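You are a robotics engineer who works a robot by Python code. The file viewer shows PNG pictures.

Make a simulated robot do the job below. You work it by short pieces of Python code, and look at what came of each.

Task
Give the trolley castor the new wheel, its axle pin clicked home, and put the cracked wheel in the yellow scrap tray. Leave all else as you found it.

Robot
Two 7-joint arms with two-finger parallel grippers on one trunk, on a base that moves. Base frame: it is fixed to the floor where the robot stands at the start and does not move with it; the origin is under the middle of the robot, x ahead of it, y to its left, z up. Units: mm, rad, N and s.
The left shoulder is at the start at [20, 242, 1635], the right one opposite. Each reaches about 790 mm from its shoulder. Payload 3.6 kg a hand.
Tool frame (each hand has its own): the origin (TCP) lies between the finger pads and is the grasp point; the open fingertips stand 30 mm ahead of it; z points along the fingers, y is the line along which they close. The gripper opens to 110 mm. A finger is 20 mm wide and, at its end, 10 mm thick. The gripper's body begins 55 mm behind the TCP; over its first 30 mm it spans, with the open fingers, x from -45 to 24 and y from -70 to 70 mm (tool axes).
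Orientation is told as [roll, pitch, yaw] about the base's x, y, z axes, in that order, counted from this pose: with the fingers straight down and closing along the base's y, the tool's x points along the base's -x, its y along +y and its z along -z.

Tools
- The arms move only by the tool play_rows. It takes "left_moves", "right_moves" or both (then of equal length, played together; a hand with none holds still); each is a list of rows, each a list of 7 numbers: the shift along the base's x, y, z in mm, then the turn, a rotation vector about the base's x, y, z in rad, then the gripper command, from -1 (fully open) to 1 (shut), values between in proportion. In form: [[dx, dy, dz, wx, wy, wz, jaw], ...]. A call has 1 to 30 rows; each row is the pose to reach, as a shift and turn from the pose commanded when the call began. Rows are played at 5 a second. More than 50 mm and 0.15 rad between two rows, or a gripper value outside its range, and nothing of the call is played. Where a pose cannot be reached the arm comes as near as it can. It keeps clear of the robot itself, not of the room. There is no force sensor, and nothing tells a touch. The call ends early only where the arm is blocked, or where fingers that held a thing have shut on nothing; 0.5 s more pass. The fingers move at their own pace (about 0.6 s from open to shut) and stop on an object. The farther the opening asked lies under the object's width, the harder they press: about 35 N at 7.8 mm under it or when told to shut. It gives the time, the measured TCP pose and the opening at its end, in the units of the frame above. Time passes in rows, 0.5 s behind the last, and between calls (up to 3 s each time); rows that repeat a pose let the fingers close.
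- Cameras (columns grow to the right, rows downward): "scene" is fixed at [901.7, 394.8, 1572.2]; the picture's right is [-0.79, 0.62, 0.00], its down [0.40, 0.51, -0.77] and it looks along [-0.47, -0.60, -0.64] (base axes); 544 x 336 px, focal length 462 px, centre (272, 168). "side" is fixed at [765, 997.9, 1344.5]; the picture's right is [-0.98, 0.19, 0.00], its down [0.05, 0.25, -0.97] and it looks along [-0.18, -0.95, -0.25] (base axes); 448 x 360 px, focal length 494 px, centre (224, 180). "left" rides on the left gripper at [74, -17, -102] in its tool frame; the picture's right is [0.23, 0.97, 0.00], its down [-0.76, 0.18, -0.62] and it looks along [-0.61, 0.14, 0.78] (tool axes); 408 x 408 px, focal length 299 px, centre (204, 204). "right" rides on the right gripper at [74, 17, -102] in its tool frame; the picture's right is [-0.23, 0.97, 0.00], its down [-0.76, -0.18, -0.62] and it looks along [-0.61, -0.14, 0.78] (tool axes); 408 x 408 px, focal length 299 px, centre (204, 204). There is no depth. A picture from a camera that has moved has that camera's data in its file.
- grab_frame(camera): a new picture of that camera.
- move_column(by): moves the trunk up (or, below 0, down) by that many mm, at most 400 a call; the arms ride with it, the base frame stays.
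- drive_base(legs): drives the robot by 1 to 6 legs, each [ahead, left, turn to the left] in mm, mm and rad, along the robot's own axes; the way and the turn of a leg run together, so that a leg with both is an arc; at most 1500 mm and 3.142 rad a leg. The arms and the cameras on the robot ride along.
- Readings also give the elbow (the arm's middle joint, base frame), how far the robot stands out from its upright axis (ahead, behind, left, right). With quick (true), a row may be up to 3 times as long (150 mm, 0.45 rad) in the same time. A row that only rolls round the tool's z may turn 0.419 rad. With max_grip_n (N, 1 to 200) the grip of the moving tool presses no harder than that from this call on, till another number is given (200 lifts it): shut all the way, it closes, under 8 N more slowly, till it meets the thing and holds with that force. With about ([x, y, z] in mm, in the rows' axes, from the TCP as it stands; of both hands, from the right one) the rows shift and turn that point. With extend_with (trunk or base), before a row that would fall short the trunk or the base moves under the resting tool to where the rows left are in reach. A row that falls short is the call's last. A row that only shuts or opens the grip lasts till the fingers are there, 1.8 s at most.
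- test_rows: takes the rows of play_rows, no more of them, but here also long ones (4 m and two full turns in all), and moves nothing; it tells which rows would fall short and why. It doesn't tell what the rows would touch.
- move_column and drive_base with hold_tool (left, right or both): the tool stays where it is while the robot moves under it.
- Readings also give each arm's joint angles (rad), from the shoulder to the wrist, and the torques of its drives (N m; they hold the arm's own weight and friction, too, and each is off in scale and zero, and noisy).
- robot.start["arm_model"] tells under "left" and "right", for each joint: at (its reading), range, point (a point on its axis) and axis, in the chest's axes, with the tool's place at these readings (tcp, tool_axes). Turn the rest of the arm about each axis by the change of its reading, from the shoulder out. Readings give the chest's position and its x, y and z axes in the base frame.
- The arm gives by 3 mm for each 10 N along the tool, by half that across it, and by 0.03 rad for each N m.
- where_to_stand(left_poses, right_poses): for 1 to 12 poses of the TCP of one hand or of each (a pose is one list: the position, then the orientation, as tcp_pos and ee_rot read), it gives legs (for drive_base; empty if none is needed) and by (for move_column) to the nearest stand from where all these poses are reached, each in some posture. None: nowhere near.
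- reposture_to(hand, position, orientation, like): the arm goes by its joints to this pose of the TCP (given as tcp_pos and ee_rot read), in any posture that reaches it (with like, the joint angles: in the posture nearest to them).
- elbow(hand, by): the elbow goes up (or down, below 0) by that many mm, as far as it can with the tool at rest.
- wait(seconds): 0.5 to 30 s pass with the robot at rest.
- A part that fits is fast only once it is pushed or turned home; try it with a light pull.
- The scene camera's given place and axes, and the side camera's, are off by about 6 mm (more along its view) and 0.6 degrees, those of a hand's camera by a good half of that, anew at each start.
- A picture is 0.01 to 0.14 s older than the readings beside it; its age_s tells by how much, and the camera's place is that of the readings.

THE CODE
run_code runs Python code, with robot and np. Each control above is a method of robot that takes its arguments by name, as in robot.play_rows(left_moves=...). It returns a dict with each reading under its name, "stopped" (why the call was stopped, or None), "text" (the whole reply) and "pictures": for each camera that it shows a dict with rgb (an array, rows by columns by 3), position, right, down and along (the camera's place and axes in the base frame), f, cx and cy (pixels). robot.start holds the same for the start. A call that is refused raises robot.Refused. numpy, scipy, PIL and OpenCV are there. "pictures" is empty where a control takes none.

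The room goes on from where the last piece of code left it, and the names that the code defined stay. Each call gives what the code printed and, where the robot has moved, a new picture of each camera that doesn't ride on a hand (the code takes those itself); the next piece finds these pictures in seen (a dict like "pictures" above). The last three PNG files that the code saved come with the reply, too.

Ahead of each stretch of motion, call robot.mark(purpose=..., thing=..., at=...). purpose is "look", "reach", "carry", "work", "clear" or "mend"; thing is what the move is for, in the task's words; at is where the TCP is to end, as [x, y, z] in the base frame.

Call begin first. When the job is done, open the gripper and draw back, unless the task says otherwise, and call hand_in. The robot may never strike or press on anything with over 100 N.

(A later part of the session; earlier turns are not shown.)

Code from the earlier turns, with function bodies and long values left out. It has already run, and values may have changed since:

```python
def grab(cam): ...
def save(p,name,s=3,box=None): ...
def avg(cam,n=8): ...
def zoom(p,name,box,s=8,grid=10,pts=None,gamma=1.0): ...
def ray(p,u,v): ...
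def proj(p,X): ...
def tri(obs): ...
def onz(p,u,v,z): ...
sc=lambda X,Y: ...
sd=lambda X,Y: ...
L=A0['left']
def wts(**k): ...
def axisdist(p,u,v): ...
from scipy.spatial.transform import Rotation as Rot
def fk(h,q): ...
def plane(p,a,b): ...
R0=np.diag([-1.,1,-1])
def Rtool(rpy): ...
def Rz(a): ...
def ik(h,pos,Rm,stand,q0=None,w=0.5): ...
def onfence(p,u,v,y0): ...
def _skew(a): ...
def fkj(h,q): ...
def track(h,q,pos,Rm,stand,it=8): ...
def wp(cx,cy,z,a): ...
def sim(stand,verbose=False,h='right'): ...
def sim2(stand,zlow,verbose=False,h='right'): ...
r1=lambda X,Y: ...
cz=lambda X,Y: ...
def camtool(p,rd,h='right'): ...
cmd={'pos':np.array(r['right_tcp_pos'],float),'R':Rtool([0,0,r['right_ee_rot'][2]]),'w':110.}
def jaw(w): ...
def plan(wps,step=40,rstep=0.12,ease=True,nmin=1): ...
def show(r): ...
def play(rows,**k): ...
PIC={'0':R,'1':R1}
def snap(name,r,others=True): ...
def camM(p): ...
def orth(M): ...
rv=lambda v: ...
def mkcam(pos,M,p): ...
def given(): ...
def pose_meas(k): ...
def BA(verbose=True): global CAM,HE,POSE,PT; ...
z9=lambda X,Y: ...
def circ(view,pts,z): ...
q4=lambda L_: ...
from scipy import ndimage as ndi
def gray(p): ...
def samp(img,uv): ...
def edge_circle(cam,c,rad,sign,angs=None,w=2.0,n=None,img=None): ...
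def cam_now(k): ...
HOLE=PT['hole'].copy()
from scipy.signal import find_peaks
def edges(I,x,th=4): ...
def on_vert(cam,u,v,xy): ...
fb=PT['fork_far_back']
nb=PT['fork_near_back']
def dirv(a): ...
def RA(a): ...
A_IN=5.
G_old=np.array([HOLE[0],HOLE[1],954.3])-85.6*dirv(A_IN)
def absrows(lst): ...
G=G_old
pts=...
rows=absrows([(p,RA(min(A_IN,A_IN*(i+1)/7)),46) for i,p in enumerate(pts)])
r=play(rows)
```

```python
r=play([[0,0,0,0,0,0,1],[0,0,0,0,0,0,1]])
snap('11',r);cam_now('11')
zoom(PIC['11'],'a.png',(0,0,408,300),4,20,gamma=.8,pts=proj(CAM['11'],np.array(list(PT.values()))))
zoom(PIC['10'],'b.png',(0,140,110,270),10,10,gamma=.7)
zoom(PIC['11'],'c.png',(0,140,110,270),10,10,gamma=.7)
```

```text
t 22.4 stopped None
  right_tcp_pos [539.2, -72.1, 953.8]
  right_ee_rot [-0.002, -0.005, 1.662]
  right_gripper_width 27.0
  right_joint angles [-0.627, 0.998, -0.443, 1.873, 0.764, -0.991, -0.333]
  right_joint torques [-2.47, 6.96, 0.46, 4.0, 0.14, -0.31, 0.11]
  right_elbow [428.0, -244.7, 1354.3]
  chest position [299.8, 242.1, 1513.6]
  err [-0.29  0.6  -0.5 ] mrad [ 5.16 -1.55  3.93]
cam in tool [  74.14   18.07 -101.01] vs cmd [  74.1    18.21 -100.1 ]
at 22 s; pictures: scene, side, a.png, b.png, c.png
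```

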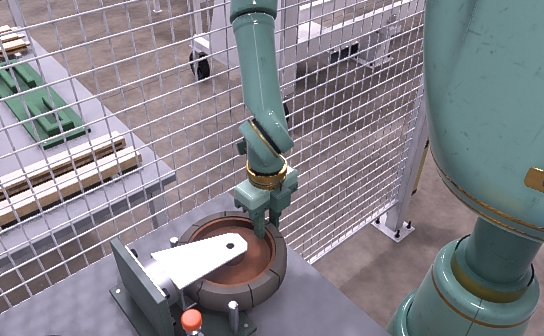

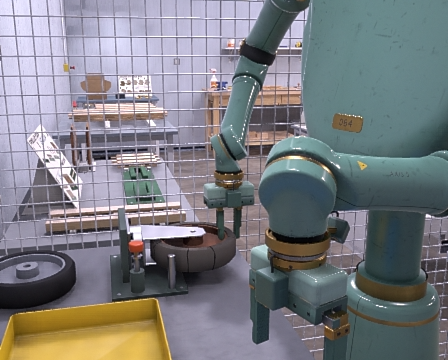

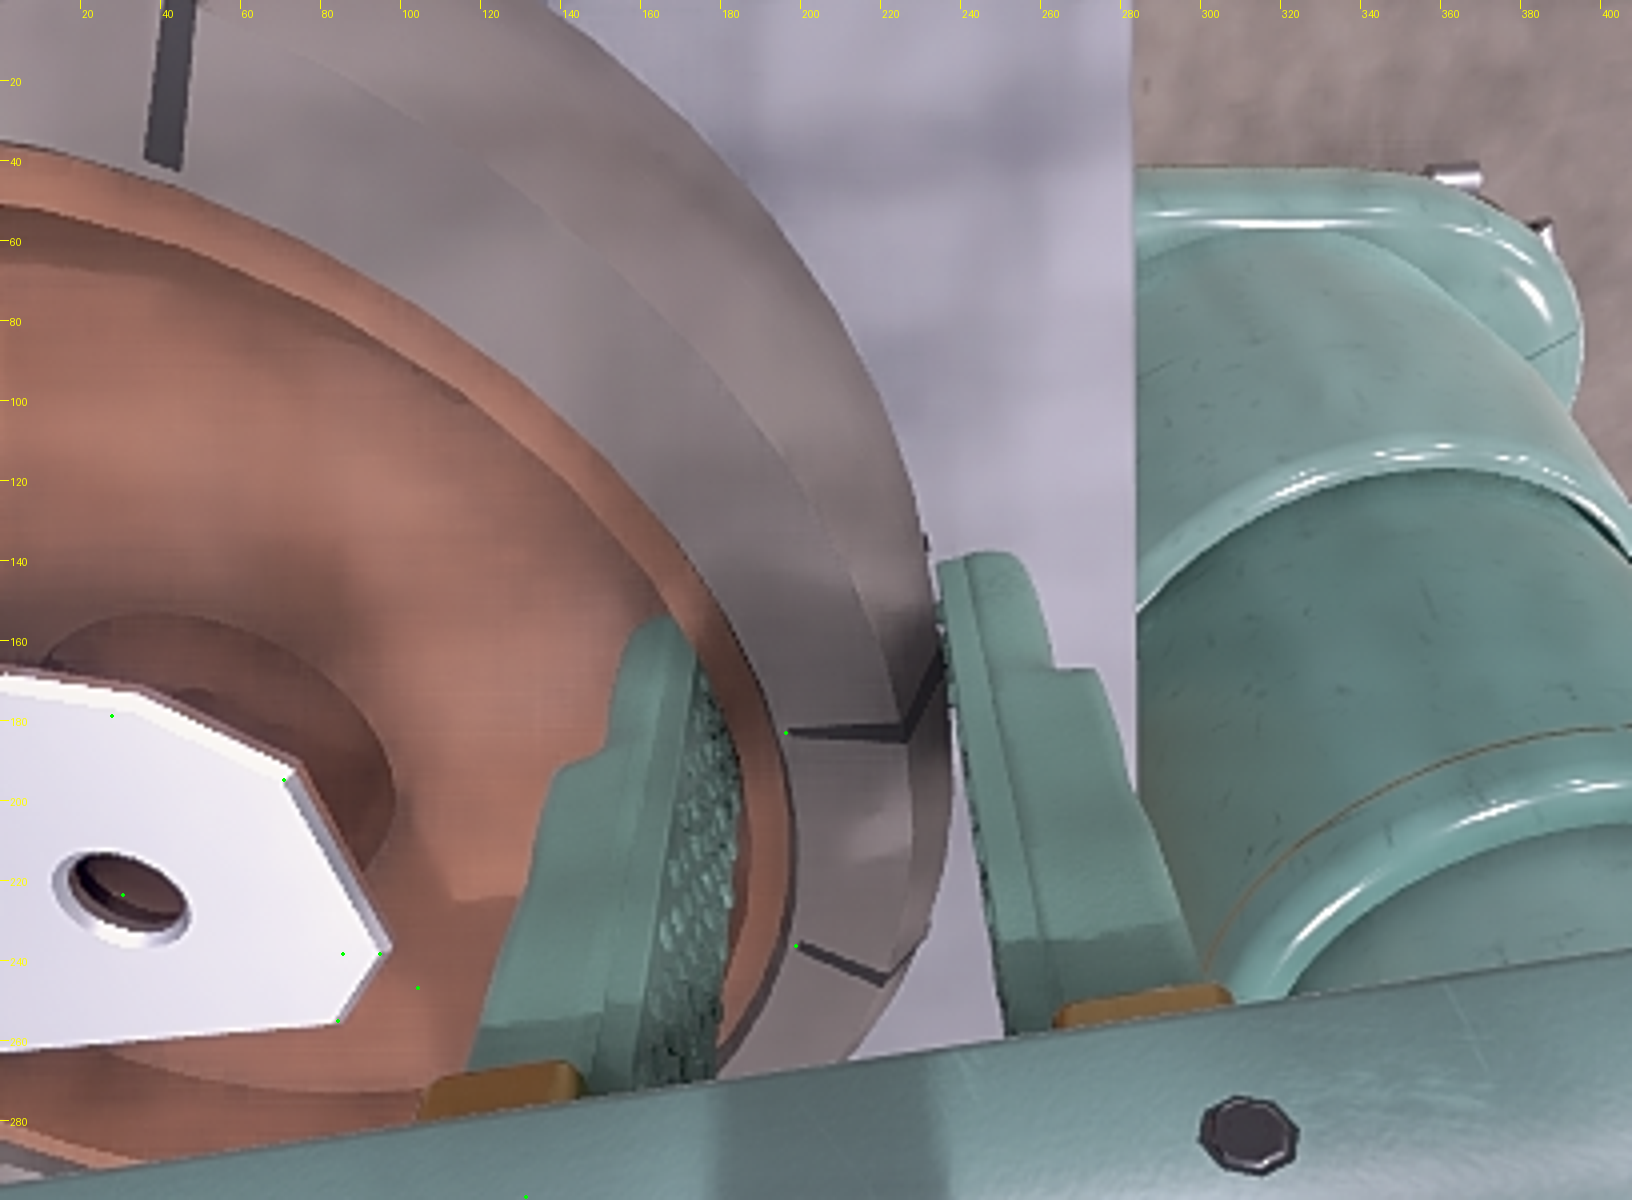

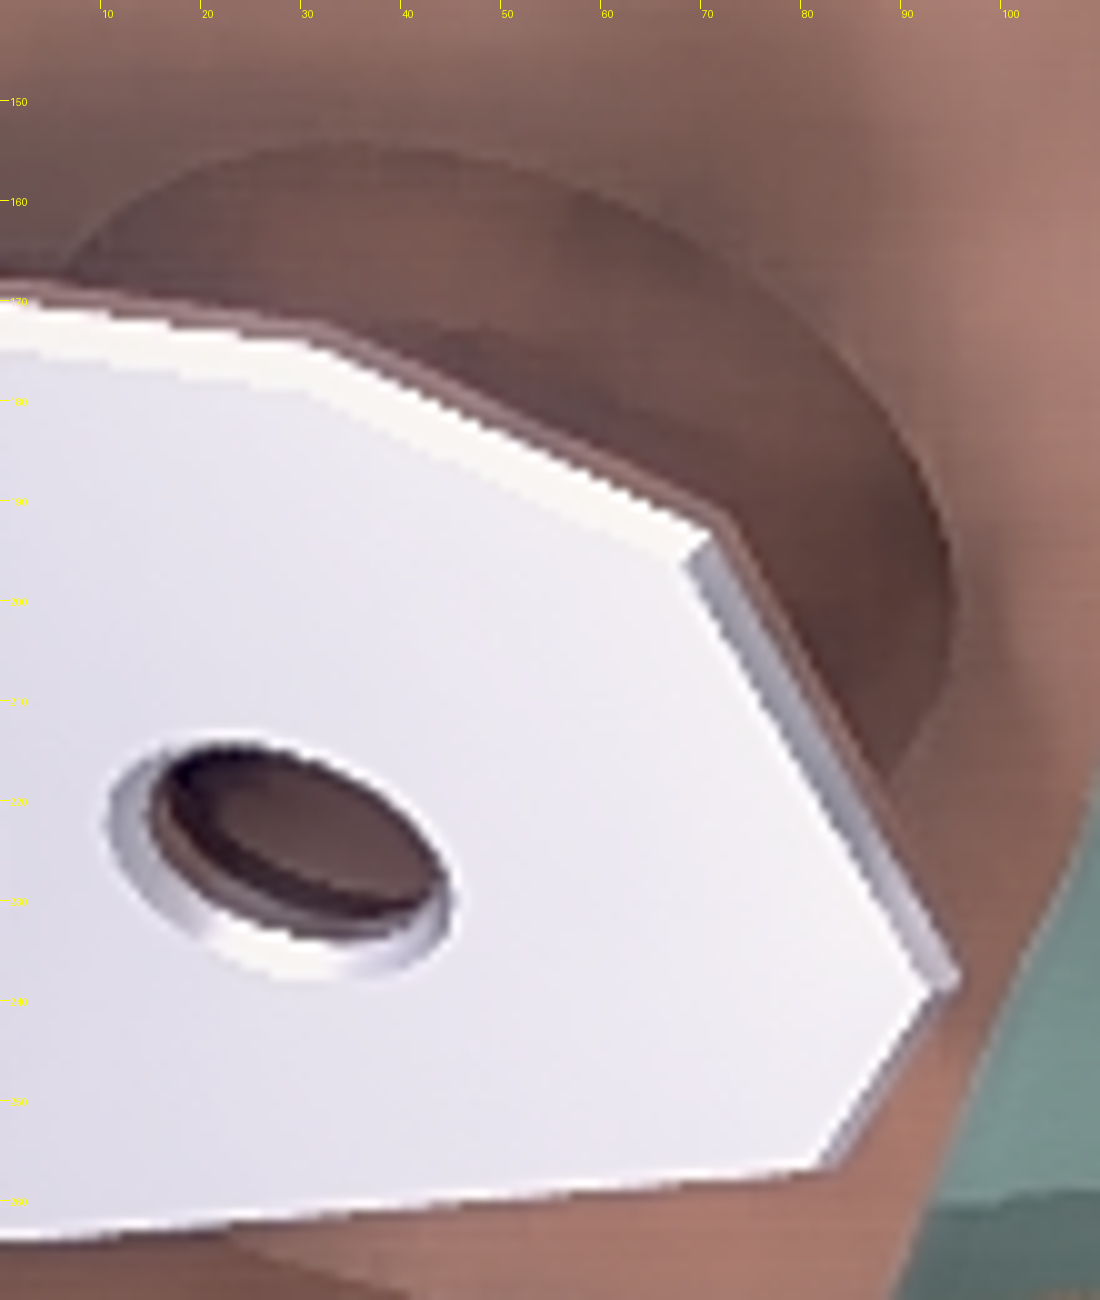

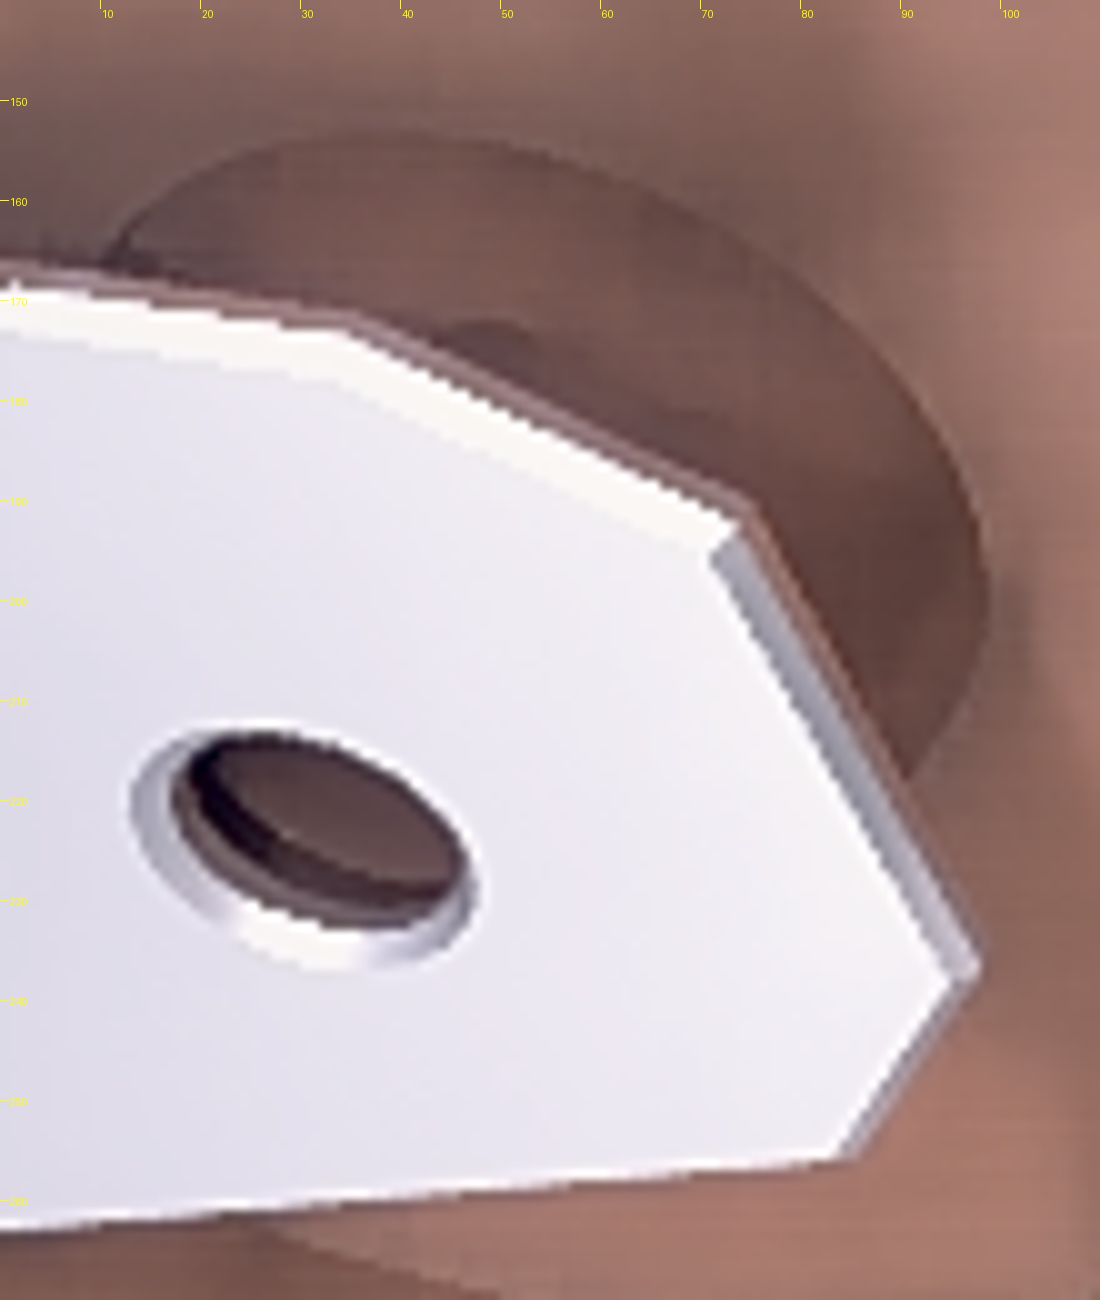

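```python
AX=dirv(2.4)
end=cmd['pos']-66*AX+[0,4,1]
robot.mark(purpose="carry",thing="cracked wheel",at=[775,228,919])
rows=[[*( -s*AX+[0,y,z]).tolist(),0,0,0,1] for s,y,z in [(4,0,.5),(13,0,.8),(26,0,1),(40,0,1),(53,0,1),(62,2,1),(66,4,1)]]
r=play(rows)
snap('12',r);cam_now('12')
zoom(PIC['12'],'a.png',(0,0,408,300),4,20,gamma=.8)
zoom(PIC['12sd'],'b.png',(130,170,280,290),9,10,gamma=.8)
zoom(PIC['12sc'],'c.png',(150,160,330,320),7,10,gamma=.8)
```

```text
t 24.2 stopped None
  right_tcp_pos [472.6, -71.7, 951.9]
  right_ee_rot [0.002, -0.005, 1.656]
  right_gripper_width 27.0
  right_joint angles [-0.791, 0.939, -0.431, 1.936, 0.552, -0.956, -0.227]
  right_joint torques [-3.71, 6.43, 0.25, 5.64, 0.0, 0.21, -0.15]
  right_elbow [390.8, -244.4, 1358.2]
  chest position [299.5, 241.6, 1513.6]
  err [-0.95 -0.24 -3.4 ] mrad [ 4.81  2.42 -2.06]
cam in tool [  73.8    16.28 -101.14] vs cmd [ 74.42  17.2  -97.4 ]
at 24 s; pictures: scene, side, a.png, b.png, c.png
```

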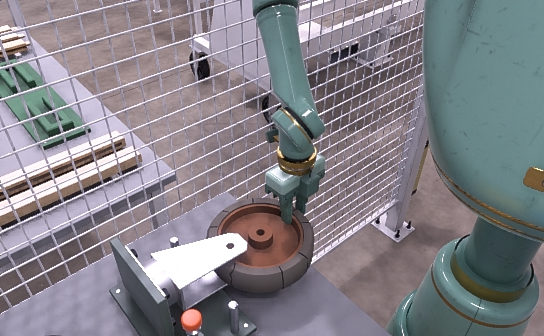

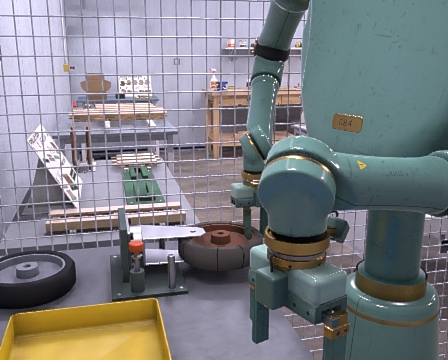

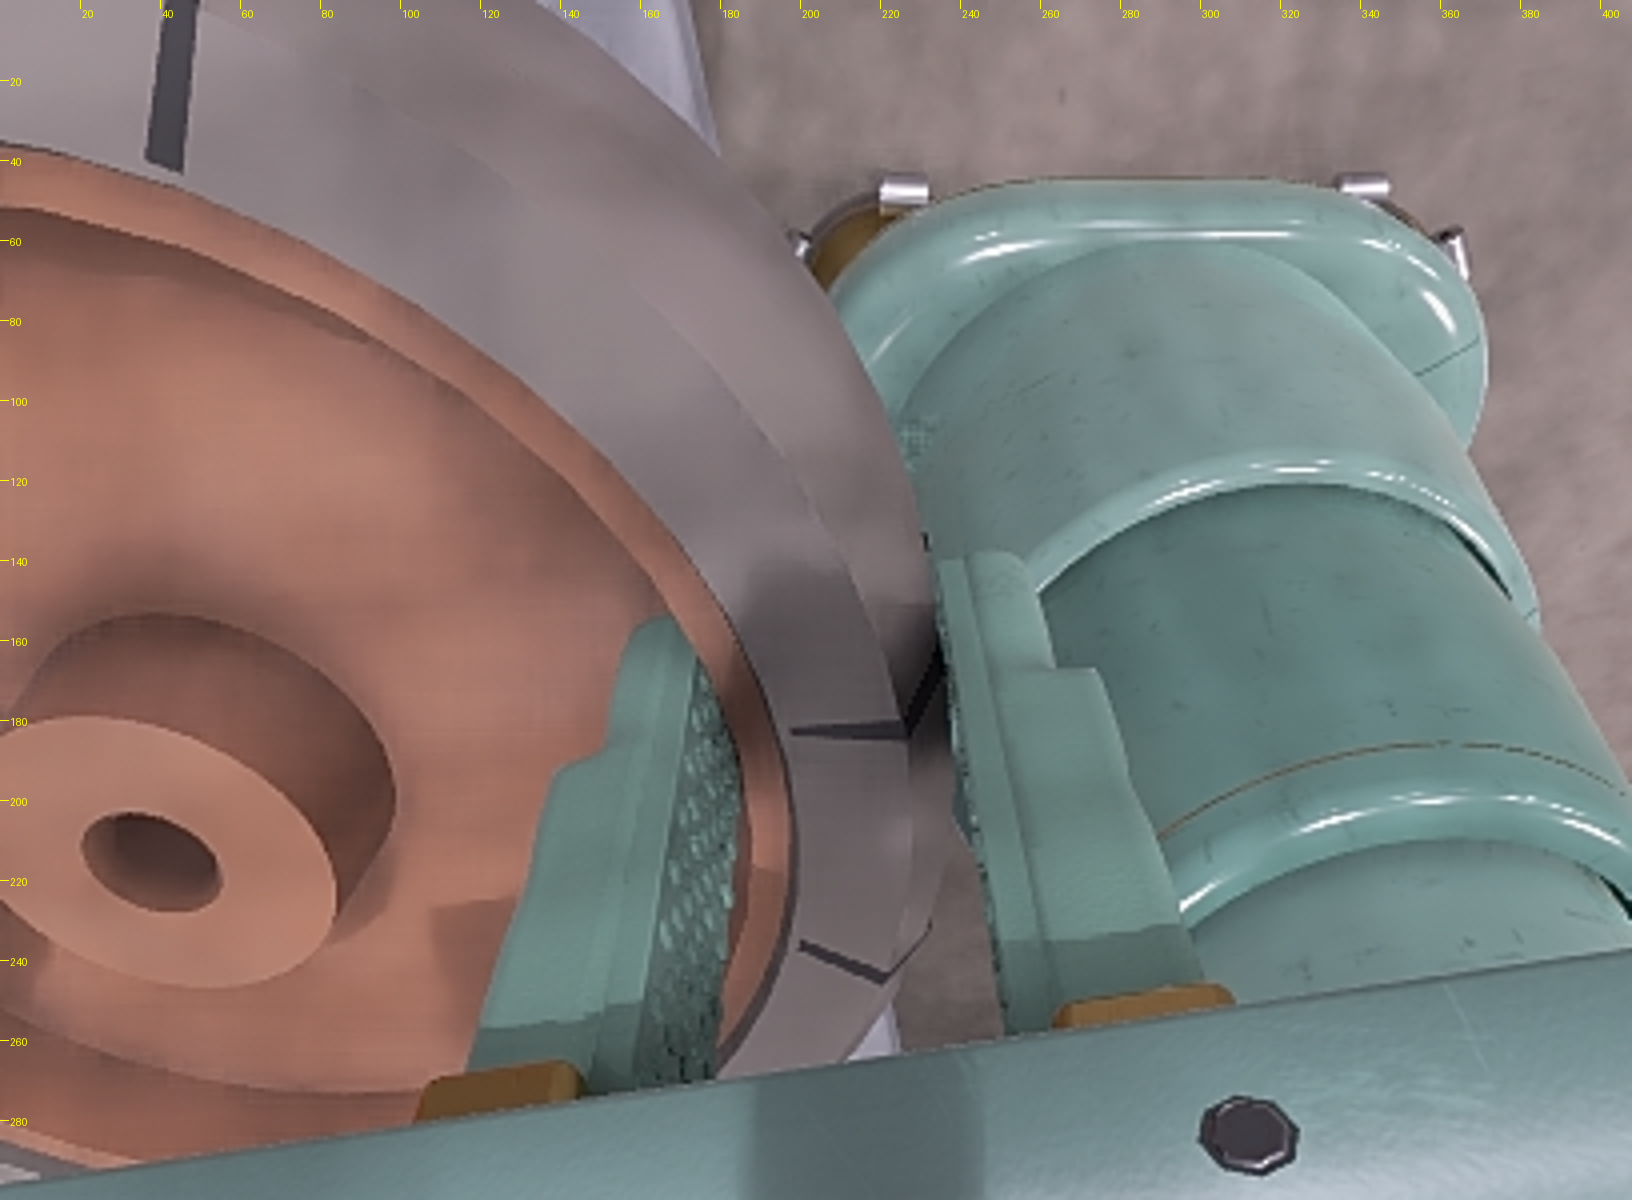

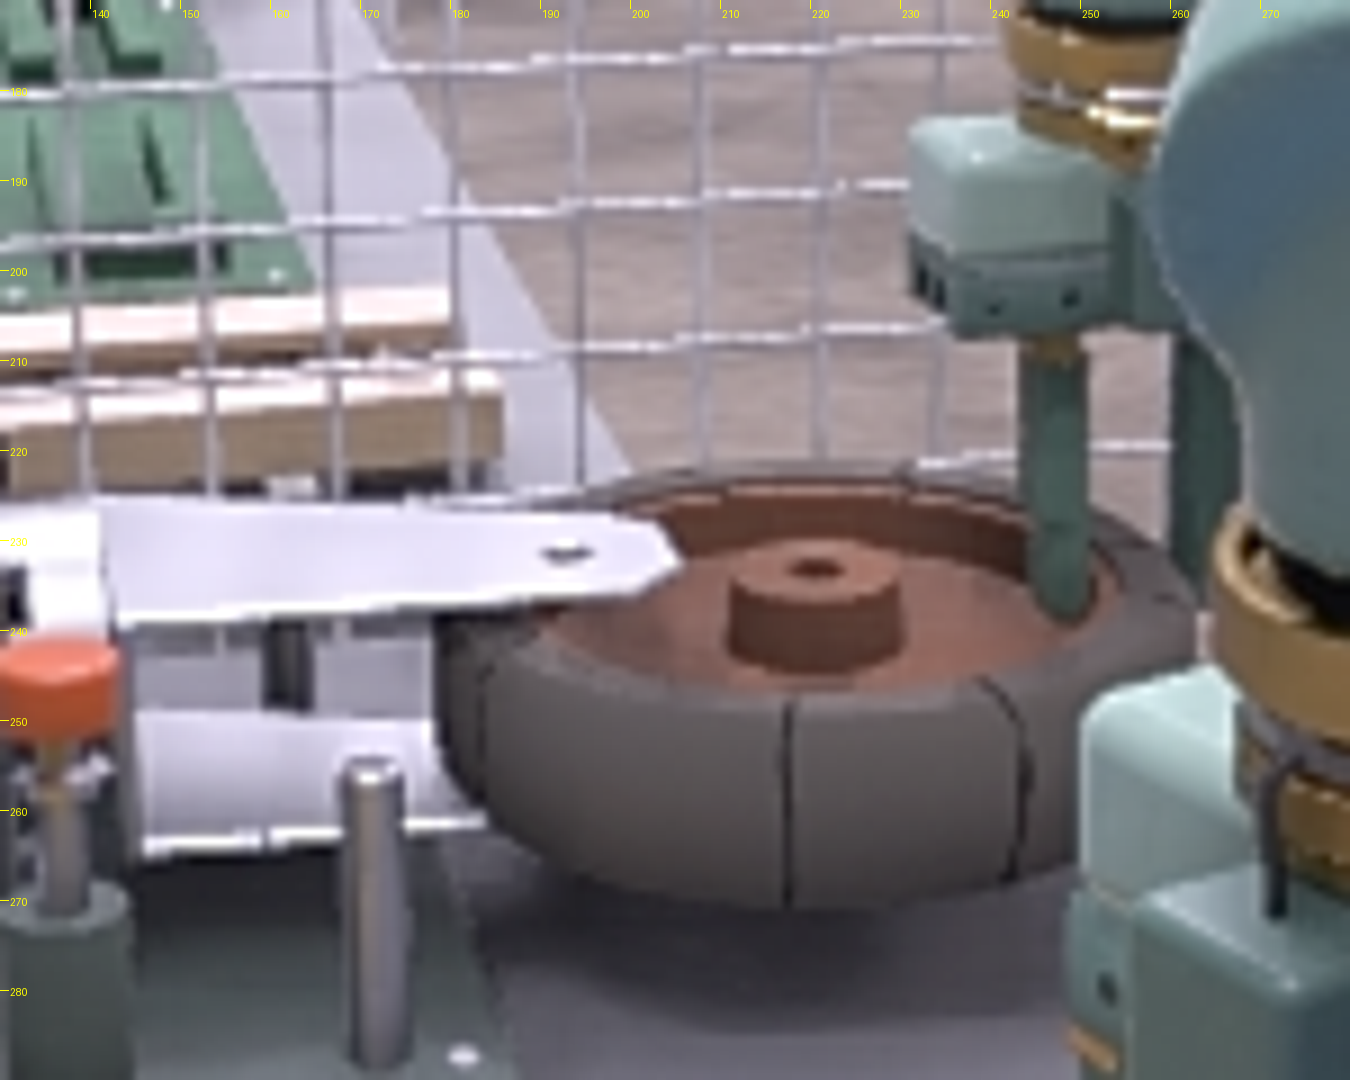

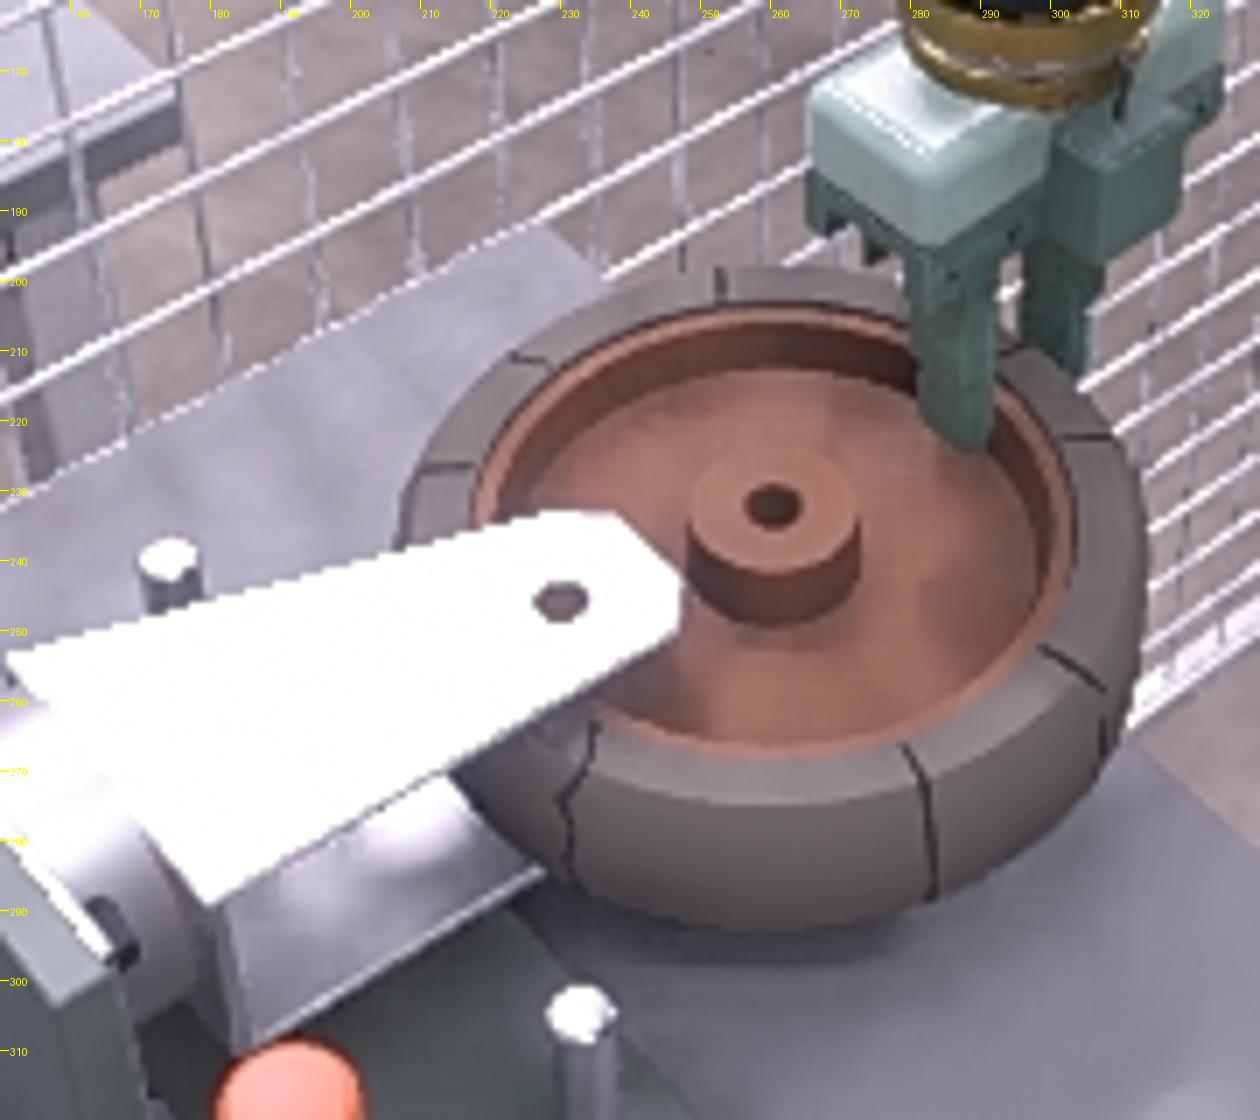

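```python
def RW(a,pitch=0.,roll=0.): # pitch>0 raises the far side of the wheel
    return rv(dirv(a)*roll)@rv(-dirv(a+90)*pitch)@RA(a)
def W(cx,cy,z,a,pitch=0.,w=0,roll=0.): return (np.array([cx,cy,z])-85.8*dirv(a),RW(a,pitch,roll),w)
TRAY=(846,278)
rows=plan([W(550,-30,957.5,10,.012),W(548,25,957.5,18,.015),W(564,80,960,25,.015),W(606,138,992,31,.015),W(720,218,1002,35,.015),W(*TRAY,990,35,.015)],step=32)
print(np.array(rows)[:,:3]+cmd['pos']);t=robot.test_rows(right_moves=rows+[[*rows[-1][:2],rows[-1][2]-72,*rows[-1][3:]]])['text'];print(t)
if t.startswith('every'):
    r=play(rows)
    snap('13',r);cam_now('13')
    zoom(PIC['13'],'a.png',(0,0,408,300),4,20,gamma=.8)
    zoom(PIC['13sd'],'b.png',(0,190,230,360),6,10,gamma=.8)
    zoom(PIC['13sc'],'c.png',(100,190,300,336),7,10,gamma=1.2)
```

```text
[[ 467.67  -57.05  956.9 ]
 [ 465.67  -26.98  957.5 ]
 [ 466.9     3.27  957.53]
 [ 479.04   32.03  958.9 ]
 [ 494.75   56.03  964.42]
 [ 513.24   76.44  980.94]
 [ 533.99   95.12  992.29]
 [ 557.02  112.93  995.92]
 [ 582.4   129.89  998.79]
 [ 609.12  146.02 1000.8 ]
 [ 636.2   161.34 1001.86]
 [ 662.87  175.9  1001.85]
 [ 689.77  189.85 1000.66]
 [ 717.08  203.16  998.33]
 [ 744.79  215.78  994.93]
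 [ 765.83  224.75  991.7 ]
 [ 775.72  228.79  990.  ]]
every row is in reach
t 26.6 stopped stopped in row 10 (right hand): the held thing left the tool; the commanded pose is now the measured one
  right_tcp_pos [580.3, 129.1, 998.5]
  right_ee_rot [-0.011, -0.005, 2.154]
  right_gripper_width 0.0
  right_joint angles [-0.157, 0.579, -0.639, 1.976, 0.894, -1.773, -0.469]
  right_joint torques [5.17, 3.46, 1.92, 6.57, -0.15, 0.12, 0.06]
  right_elbow [449.8, -128.8, 1243.9]
  chest position [298.8, 242.3, 1514.6]
  err [-195.42  -99.69    8.5 ] mrad [  1.89   6.12 -27.65]
time: 26.6
left_tcp_pos: [589.1, 531.7, 1029.7]
left_ee_rot: [0.002, 0.0, 0.389]
left_gripper_width: 110.1
left_joint angles: [0.152, -0.091, -0.169, 1.546, 0.658, -2.112, 0.895]
left_joint torques: [11.59, -2.6, -0.79, 4.22, -0.05, 0.0, 0.02]
left_elbow: [304.8, 469.6, 1210.8]
right_tcp_pos: [580.3, 129.1, 998.5]
right_ee_rot: [-0.011, -0.005, 2.154]
right_gripper_width: 0.0
right_joint angles: [-0.157, 0.579, -0.639, 1.976, 0.894, -1.773, -0.469]
right_joint torques: [5.17, 3.46, 1.92, 6.57, -0.15, 0.12, 0.06]
right_elbow: [449.8, -128.8, 1243.9]
right joints allow a turn about the tool's z of: [2.269, -2.967]
trunk travel left (down, up): [-626.0, 137.0]
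robot x, y, heading: [296.2, 243.1, 0.387]
stands out: [439.0, 302.0, 300.0, 473.0]
chest position: [298.8, 242.3, 1514.6]
chest axes: [[0.9249, 0.3801, -0.004], [-0.3801, 0.9249, 0.0002], [0.0038, 0.0014, 1.0]]
stopped in row 10 (right hand): the held thing left the tool; the commanded pose is now the measured one
cam in tool [  74.2    17.51 -100.67] vs cmd [  43.73  236.27 -112.16]
at 27 s; pictures: scene, side, a.png, b.png, c.png
```

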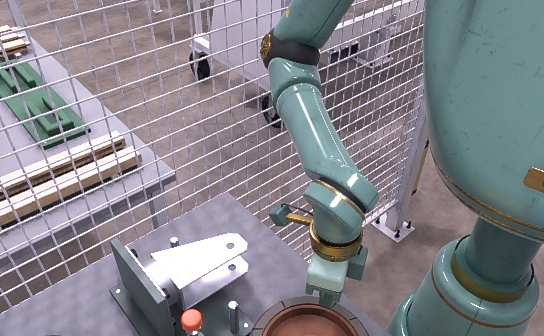

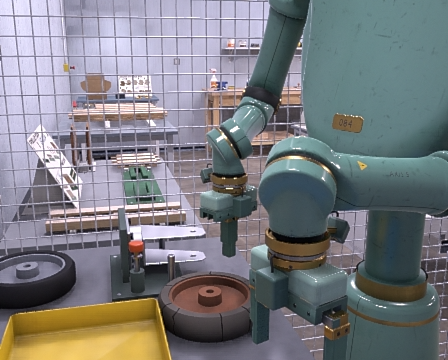

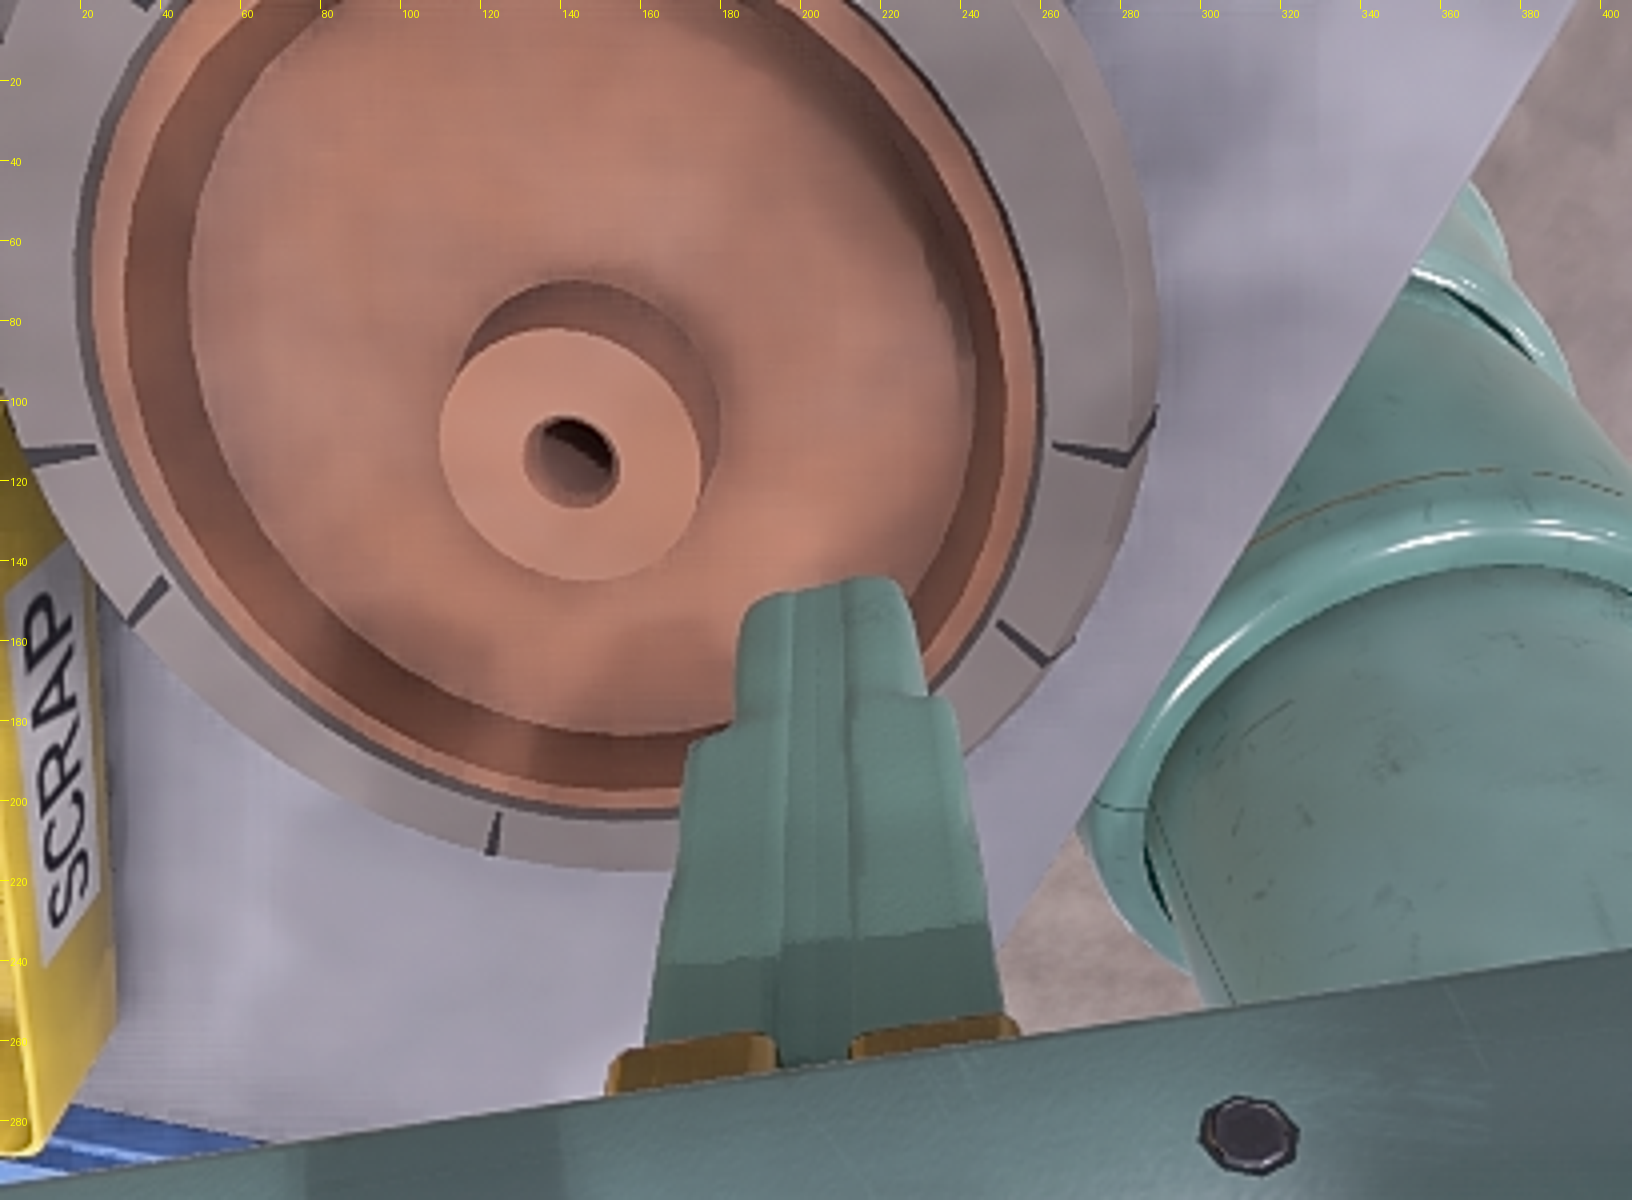

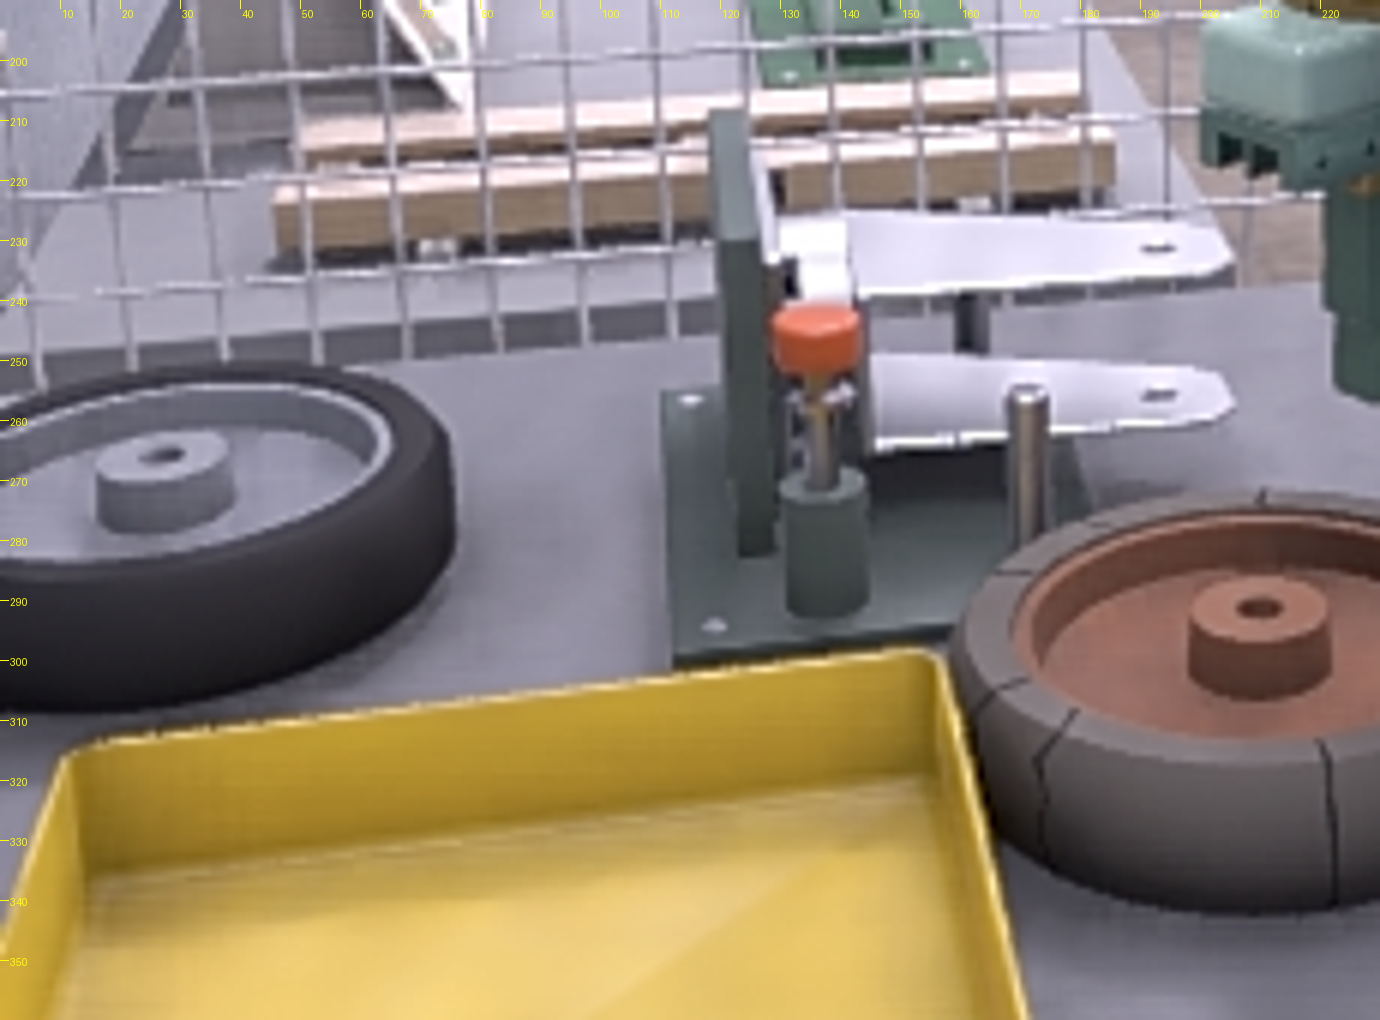

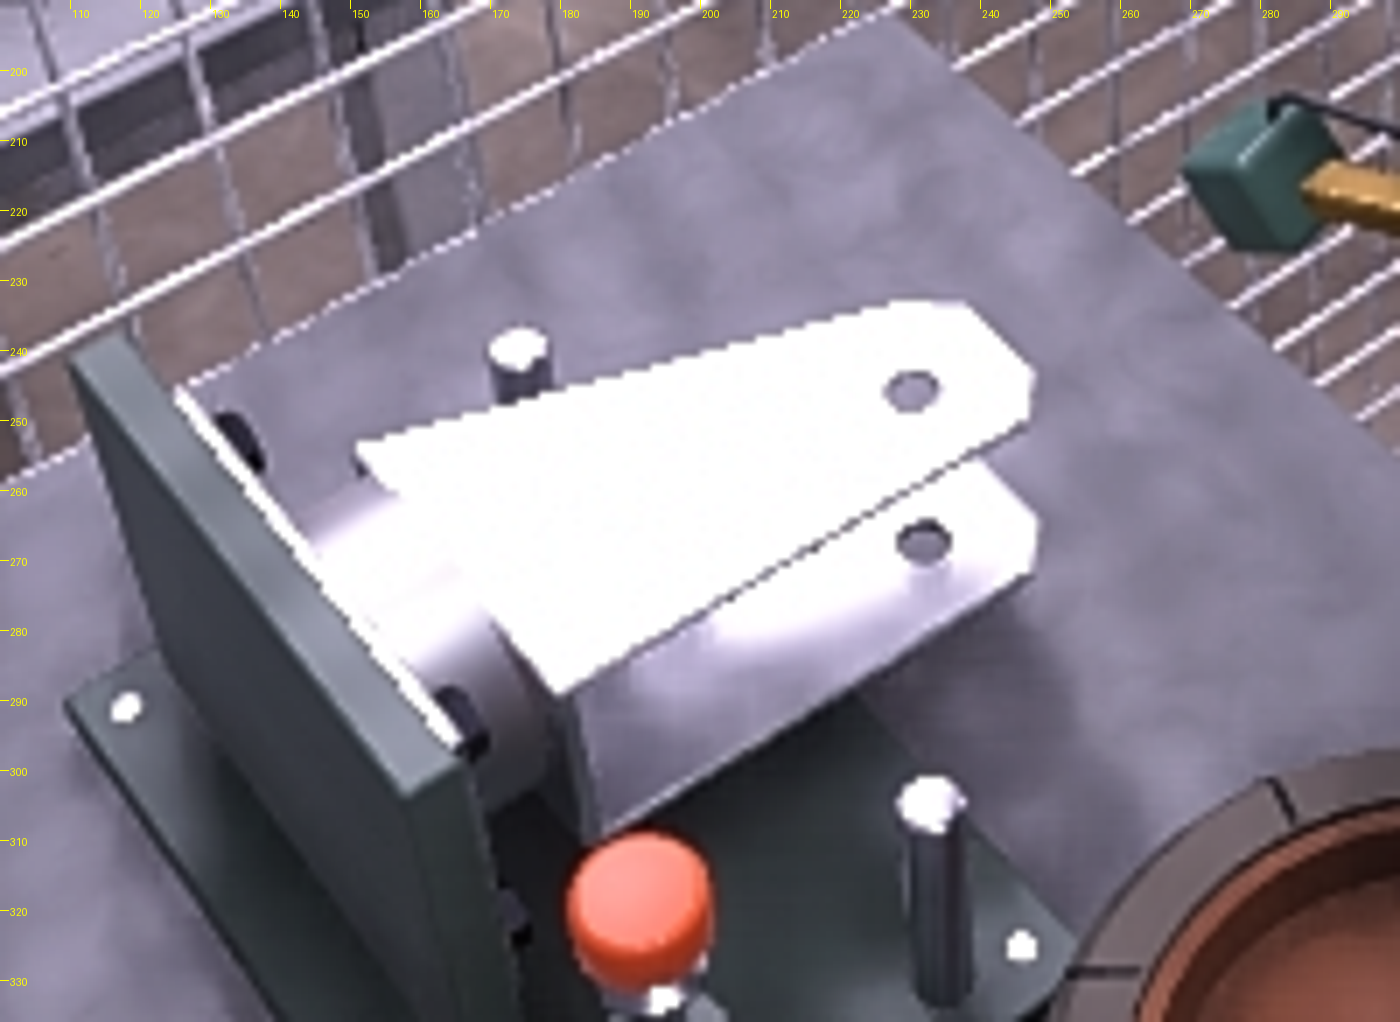

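```python
cmd['pos']=POSE['13'][0].copy();cmd['R']=POSE['13'][1].copy();cmd['w']=0
hub,e=tri([(CAM['13'],572/4,461/4),(CAM['side'],1261/6,190+608/6)]);print('old hub',hub,e)
for z in (905,906.3):
    hub=onz(CAM['13'],572/4,461/4,z)
    print(z,'bore',circ('13',edge_circle(CAM['13'],hub,7.5,1),z),'hub',circ('13',q4([(440,430),(470,360),(560,328),(660,375),(701,470),(670,548),(590,581),(490,540)]),z))
print('tray corners now',onz(CAM['side'],940/6,190+652/6,900.5),onz(CAM['side'],66/6,190+752/6,900.5),onz(CAM['13'],35/4,1155/4,900.5))
b=onz(L,378.5,197,851);print('jig',b,on_vert(L,382.5,202,b[:2]),on_vert(L,386,209,b[:2]+8))
# lower fork leg
print('lower hole',on_vert(CAM['scene'],100+924/7,190+541/7,HOLE[:2]),on_vert(CAM['side'],1160/6,190+395/6,HOLE[:2]),'upper',on_vert(CAM['scene'],100+912/7,190+391/7,HOLE[:2]),on_vert(CAM['side'],1158/6,190+248/6,HOLE[:2]))
print('hub in 12',tri([(CAM['12'],151.5/4,862/4),(CAM['scene'],150+773/7,160+505/7),(CAM['side'],130+819/9,170+569/9)]))
st=(299,242,0.389,1419)
def RT(a,tilt): return Rz(np.radians(a))@rv([0,-np.radians(tilt),0])@R0
q=np.array(r['right_joint angles'])
for nm,pos,Rm in [('oldhub',(617,141,916),RA(33)),('tray',(840,272,919),RA(33)),('trayup',(840,272,985),RA(33)),('new',(970,-46,916),RT(-7,35)),('new',(968,-46,915),RT(-7,40))]:
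    q,e,pts=ik('right',pos,Rm,st,q);print(nm,q,round(e,1),pts[3])
for zc in (1419,1514):
  for nm,pos,Rm in [('c',(700,170,1010),RT(15,35)),('c',(545,70,960),RT(15,35)),('front',(531,-30,954),RT(8,35)),('in',(584,-67,954),RT(2.4,35))]:
    q,e,pts=ik('right',pos,Rm,(299,242,.389,zc),q);print(zc,nm,q,round(e,1),pts[3],pts[5],np.hypot(pts[5][0]-299,pts[5][1]-242))
```

```text
old hub [621.21 146.34 904.54] [0.0, 0.0]
905 bore (array([621.22, 146.84,   7.98]), np.float64(0.7)) hub (array([621.13, 146.42,  21.89]), np.float64(0.27))
906.3 bore (array([621.13, 146.23,   7.92]), np.float64(0.69)) hub (array([621.05, 145.81,  21.75]), np.float64(0.27))
tray corners now [723.33 146.75 900.5 ] [979.53 154.94 900.5 ] [715.81 400.96 900.5 ]
jig [505.59 447.55 851.  ] [505.4  447.66 862.98] [512.95 455.96 867.46]
lower hole [625.06 -65.42 890.56] [625.07 -65.28 889.73] upper [625.07 -65.42 950.18] [624.5  -65.2  950.23]
hub in 12 (array([559.15, -64.57, 941.03]), [0.2, 0.4, 0.4])
oldhub [-0.05  0.55 -0.62  1.92  0.99 -1.86 -0.47] 0.0 [ 472.91 -107.23 1142.94]
tray [ 0.75  0.09 -0.65  0.67  0.96 -1.57 -0.97] 0.0 [ 625.36  104.43 1206.98]
trayup [ 0.71  0.16 -0.59  1.01  1.1  -1.92 -0.75] 0.0 [ 625.7    79.09 1199.59]
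new [ 0.43  0.4   0.09  0.81  0.41 -0.83  0.46] 0.0 [ 589.97  -34.24 1170.84]
new [ 0.37  0.39  0.1   0.87  0.33 -0.73  0.49] 0.0 [ 575.7   -37.02 1161.69]
1419 c [-0.31 -0.03 -0.11  2.16  0.24 -1.49  0.64] 0.0 [ 341.94   10.94 1113.47] [ 594.74  141.78 1165.64] 312.26078759160646
1419 c [-0.95  0.12 -0.08  2.27  0.01 -0.86  0.61] 0.0 [ 204.29  -94.44 1214.43] [ 439.74   41.78 1115.64] 244.73927812430938
1419 front [-1.12  0.22  0.14  2.23  0.09 -0.64  0.66] 0.0 [ 195.16 -139.92 1260.72] [ 423.08  -45.19 1109.64] 312.845210649487
1419 in [-1.01  0.32  0.23  2.17  0.26 -0.75  0.75] 0.0 [ 231.44 -159.19 1238.85] [ 475.12  -71.58 1109.64] 359.65403573921077
1514 c [-0.31  0.02 -0.13  1.83  0.09 -1.1   0.62] 0.0 [ 346.66   -1.02 1208.29] [ 594.74  141.77 1165.64] 312.259434924118
1514 c [-0.8   0.08 -0.08  1.89 -0.14 -0.58  0.6 ] 0.0 [ 229.04  -73.14 1277.35] [ 439.74   41.78 1115.64] 244.73930973044622
1514 front [-0.92  0.19  0.07  1.84 -0.07 -0.4   0.65] 0.0 [ 222.35 -115.69 1305.82] [ 423.08  -45.19 1109.64] 312.84541174171414
1514 in [-0.83  0.28  0.12  1.79  0.07 -0.49  0.72] 0.0 [ 258.2  -134.08 1290.71] [ 475.12  -71.58 1109.64] 359.65401694913663
at 27 s; pictures: none, as the robot has not moved
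```

```python
robot.mark(purpose="mend",thing="cracked wheel",at=[621.2,146.4,916])
rows=plan([((621.2,146.4,1014),RA(33),66)],step=25)
r=play(rows)
r=robot.move_column(by=-98)
cmd['pos']=cmd['pos']+[0,0,-98]
show(r);print(r['left_tcp_pos'])
snap('14',r);cam_now('14')
zoom(PIC['14'],'a.png',(0,0,408,300),4,20,gamma=.8,pts=proj(CAM['14'],np.array([[*POSE['14'][0][:2],904.7]])))
```

```text
t 27.6 stopped None
  right_tcp_pos [621.4, 148.0, 1013.9]
  right_ee_rot [0.002, -0.001, 2.147]
  right_gripper_width 65.7
  right_joint angles [-0.03, 0.532, -0.62, 1.916, 1.011, -1.894, -0.452]
  right_joint torques [7.26, 2.25, 2.06, 6.27, -0.11, 0.06, 0.06]
  right_elbow [474.1, -102.1, 1235.2]
  chest position [299.6, 243.1, 1512.7]
  err [ 0.2  1.6 -0.1] mrad [-0.25  2.22  0.25]
t 29.4 stopped None
  right_tcp_pos [622.3, 146.5, 916.2]
  right_ee_rot [0.0, -0.001, 2.145]
  right_gripper_width 65.7
  right_joint angles [0.171, 0.714, -0.918, 1.937, 1.075, -1.733, -0.293]
  right_joint torques [8.09, 3.37, 2.89, 5.72, -0.24, 0.19, -0.01]
  right_elbow [533.6, -125.0, 1168.4]
  chest position [303.2, 244.4, 1414.7]
  err [1.1 0.1 0.2] mrad [ 0.84  0.54 -1.75]
[589.7, 531.0, 933.1]
cam in tool [  73.97   18.98 -101.27] vs cmd [  74.55   18.13 -101.4 ]
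at 29 s; pictures: scene, side, a.png
```

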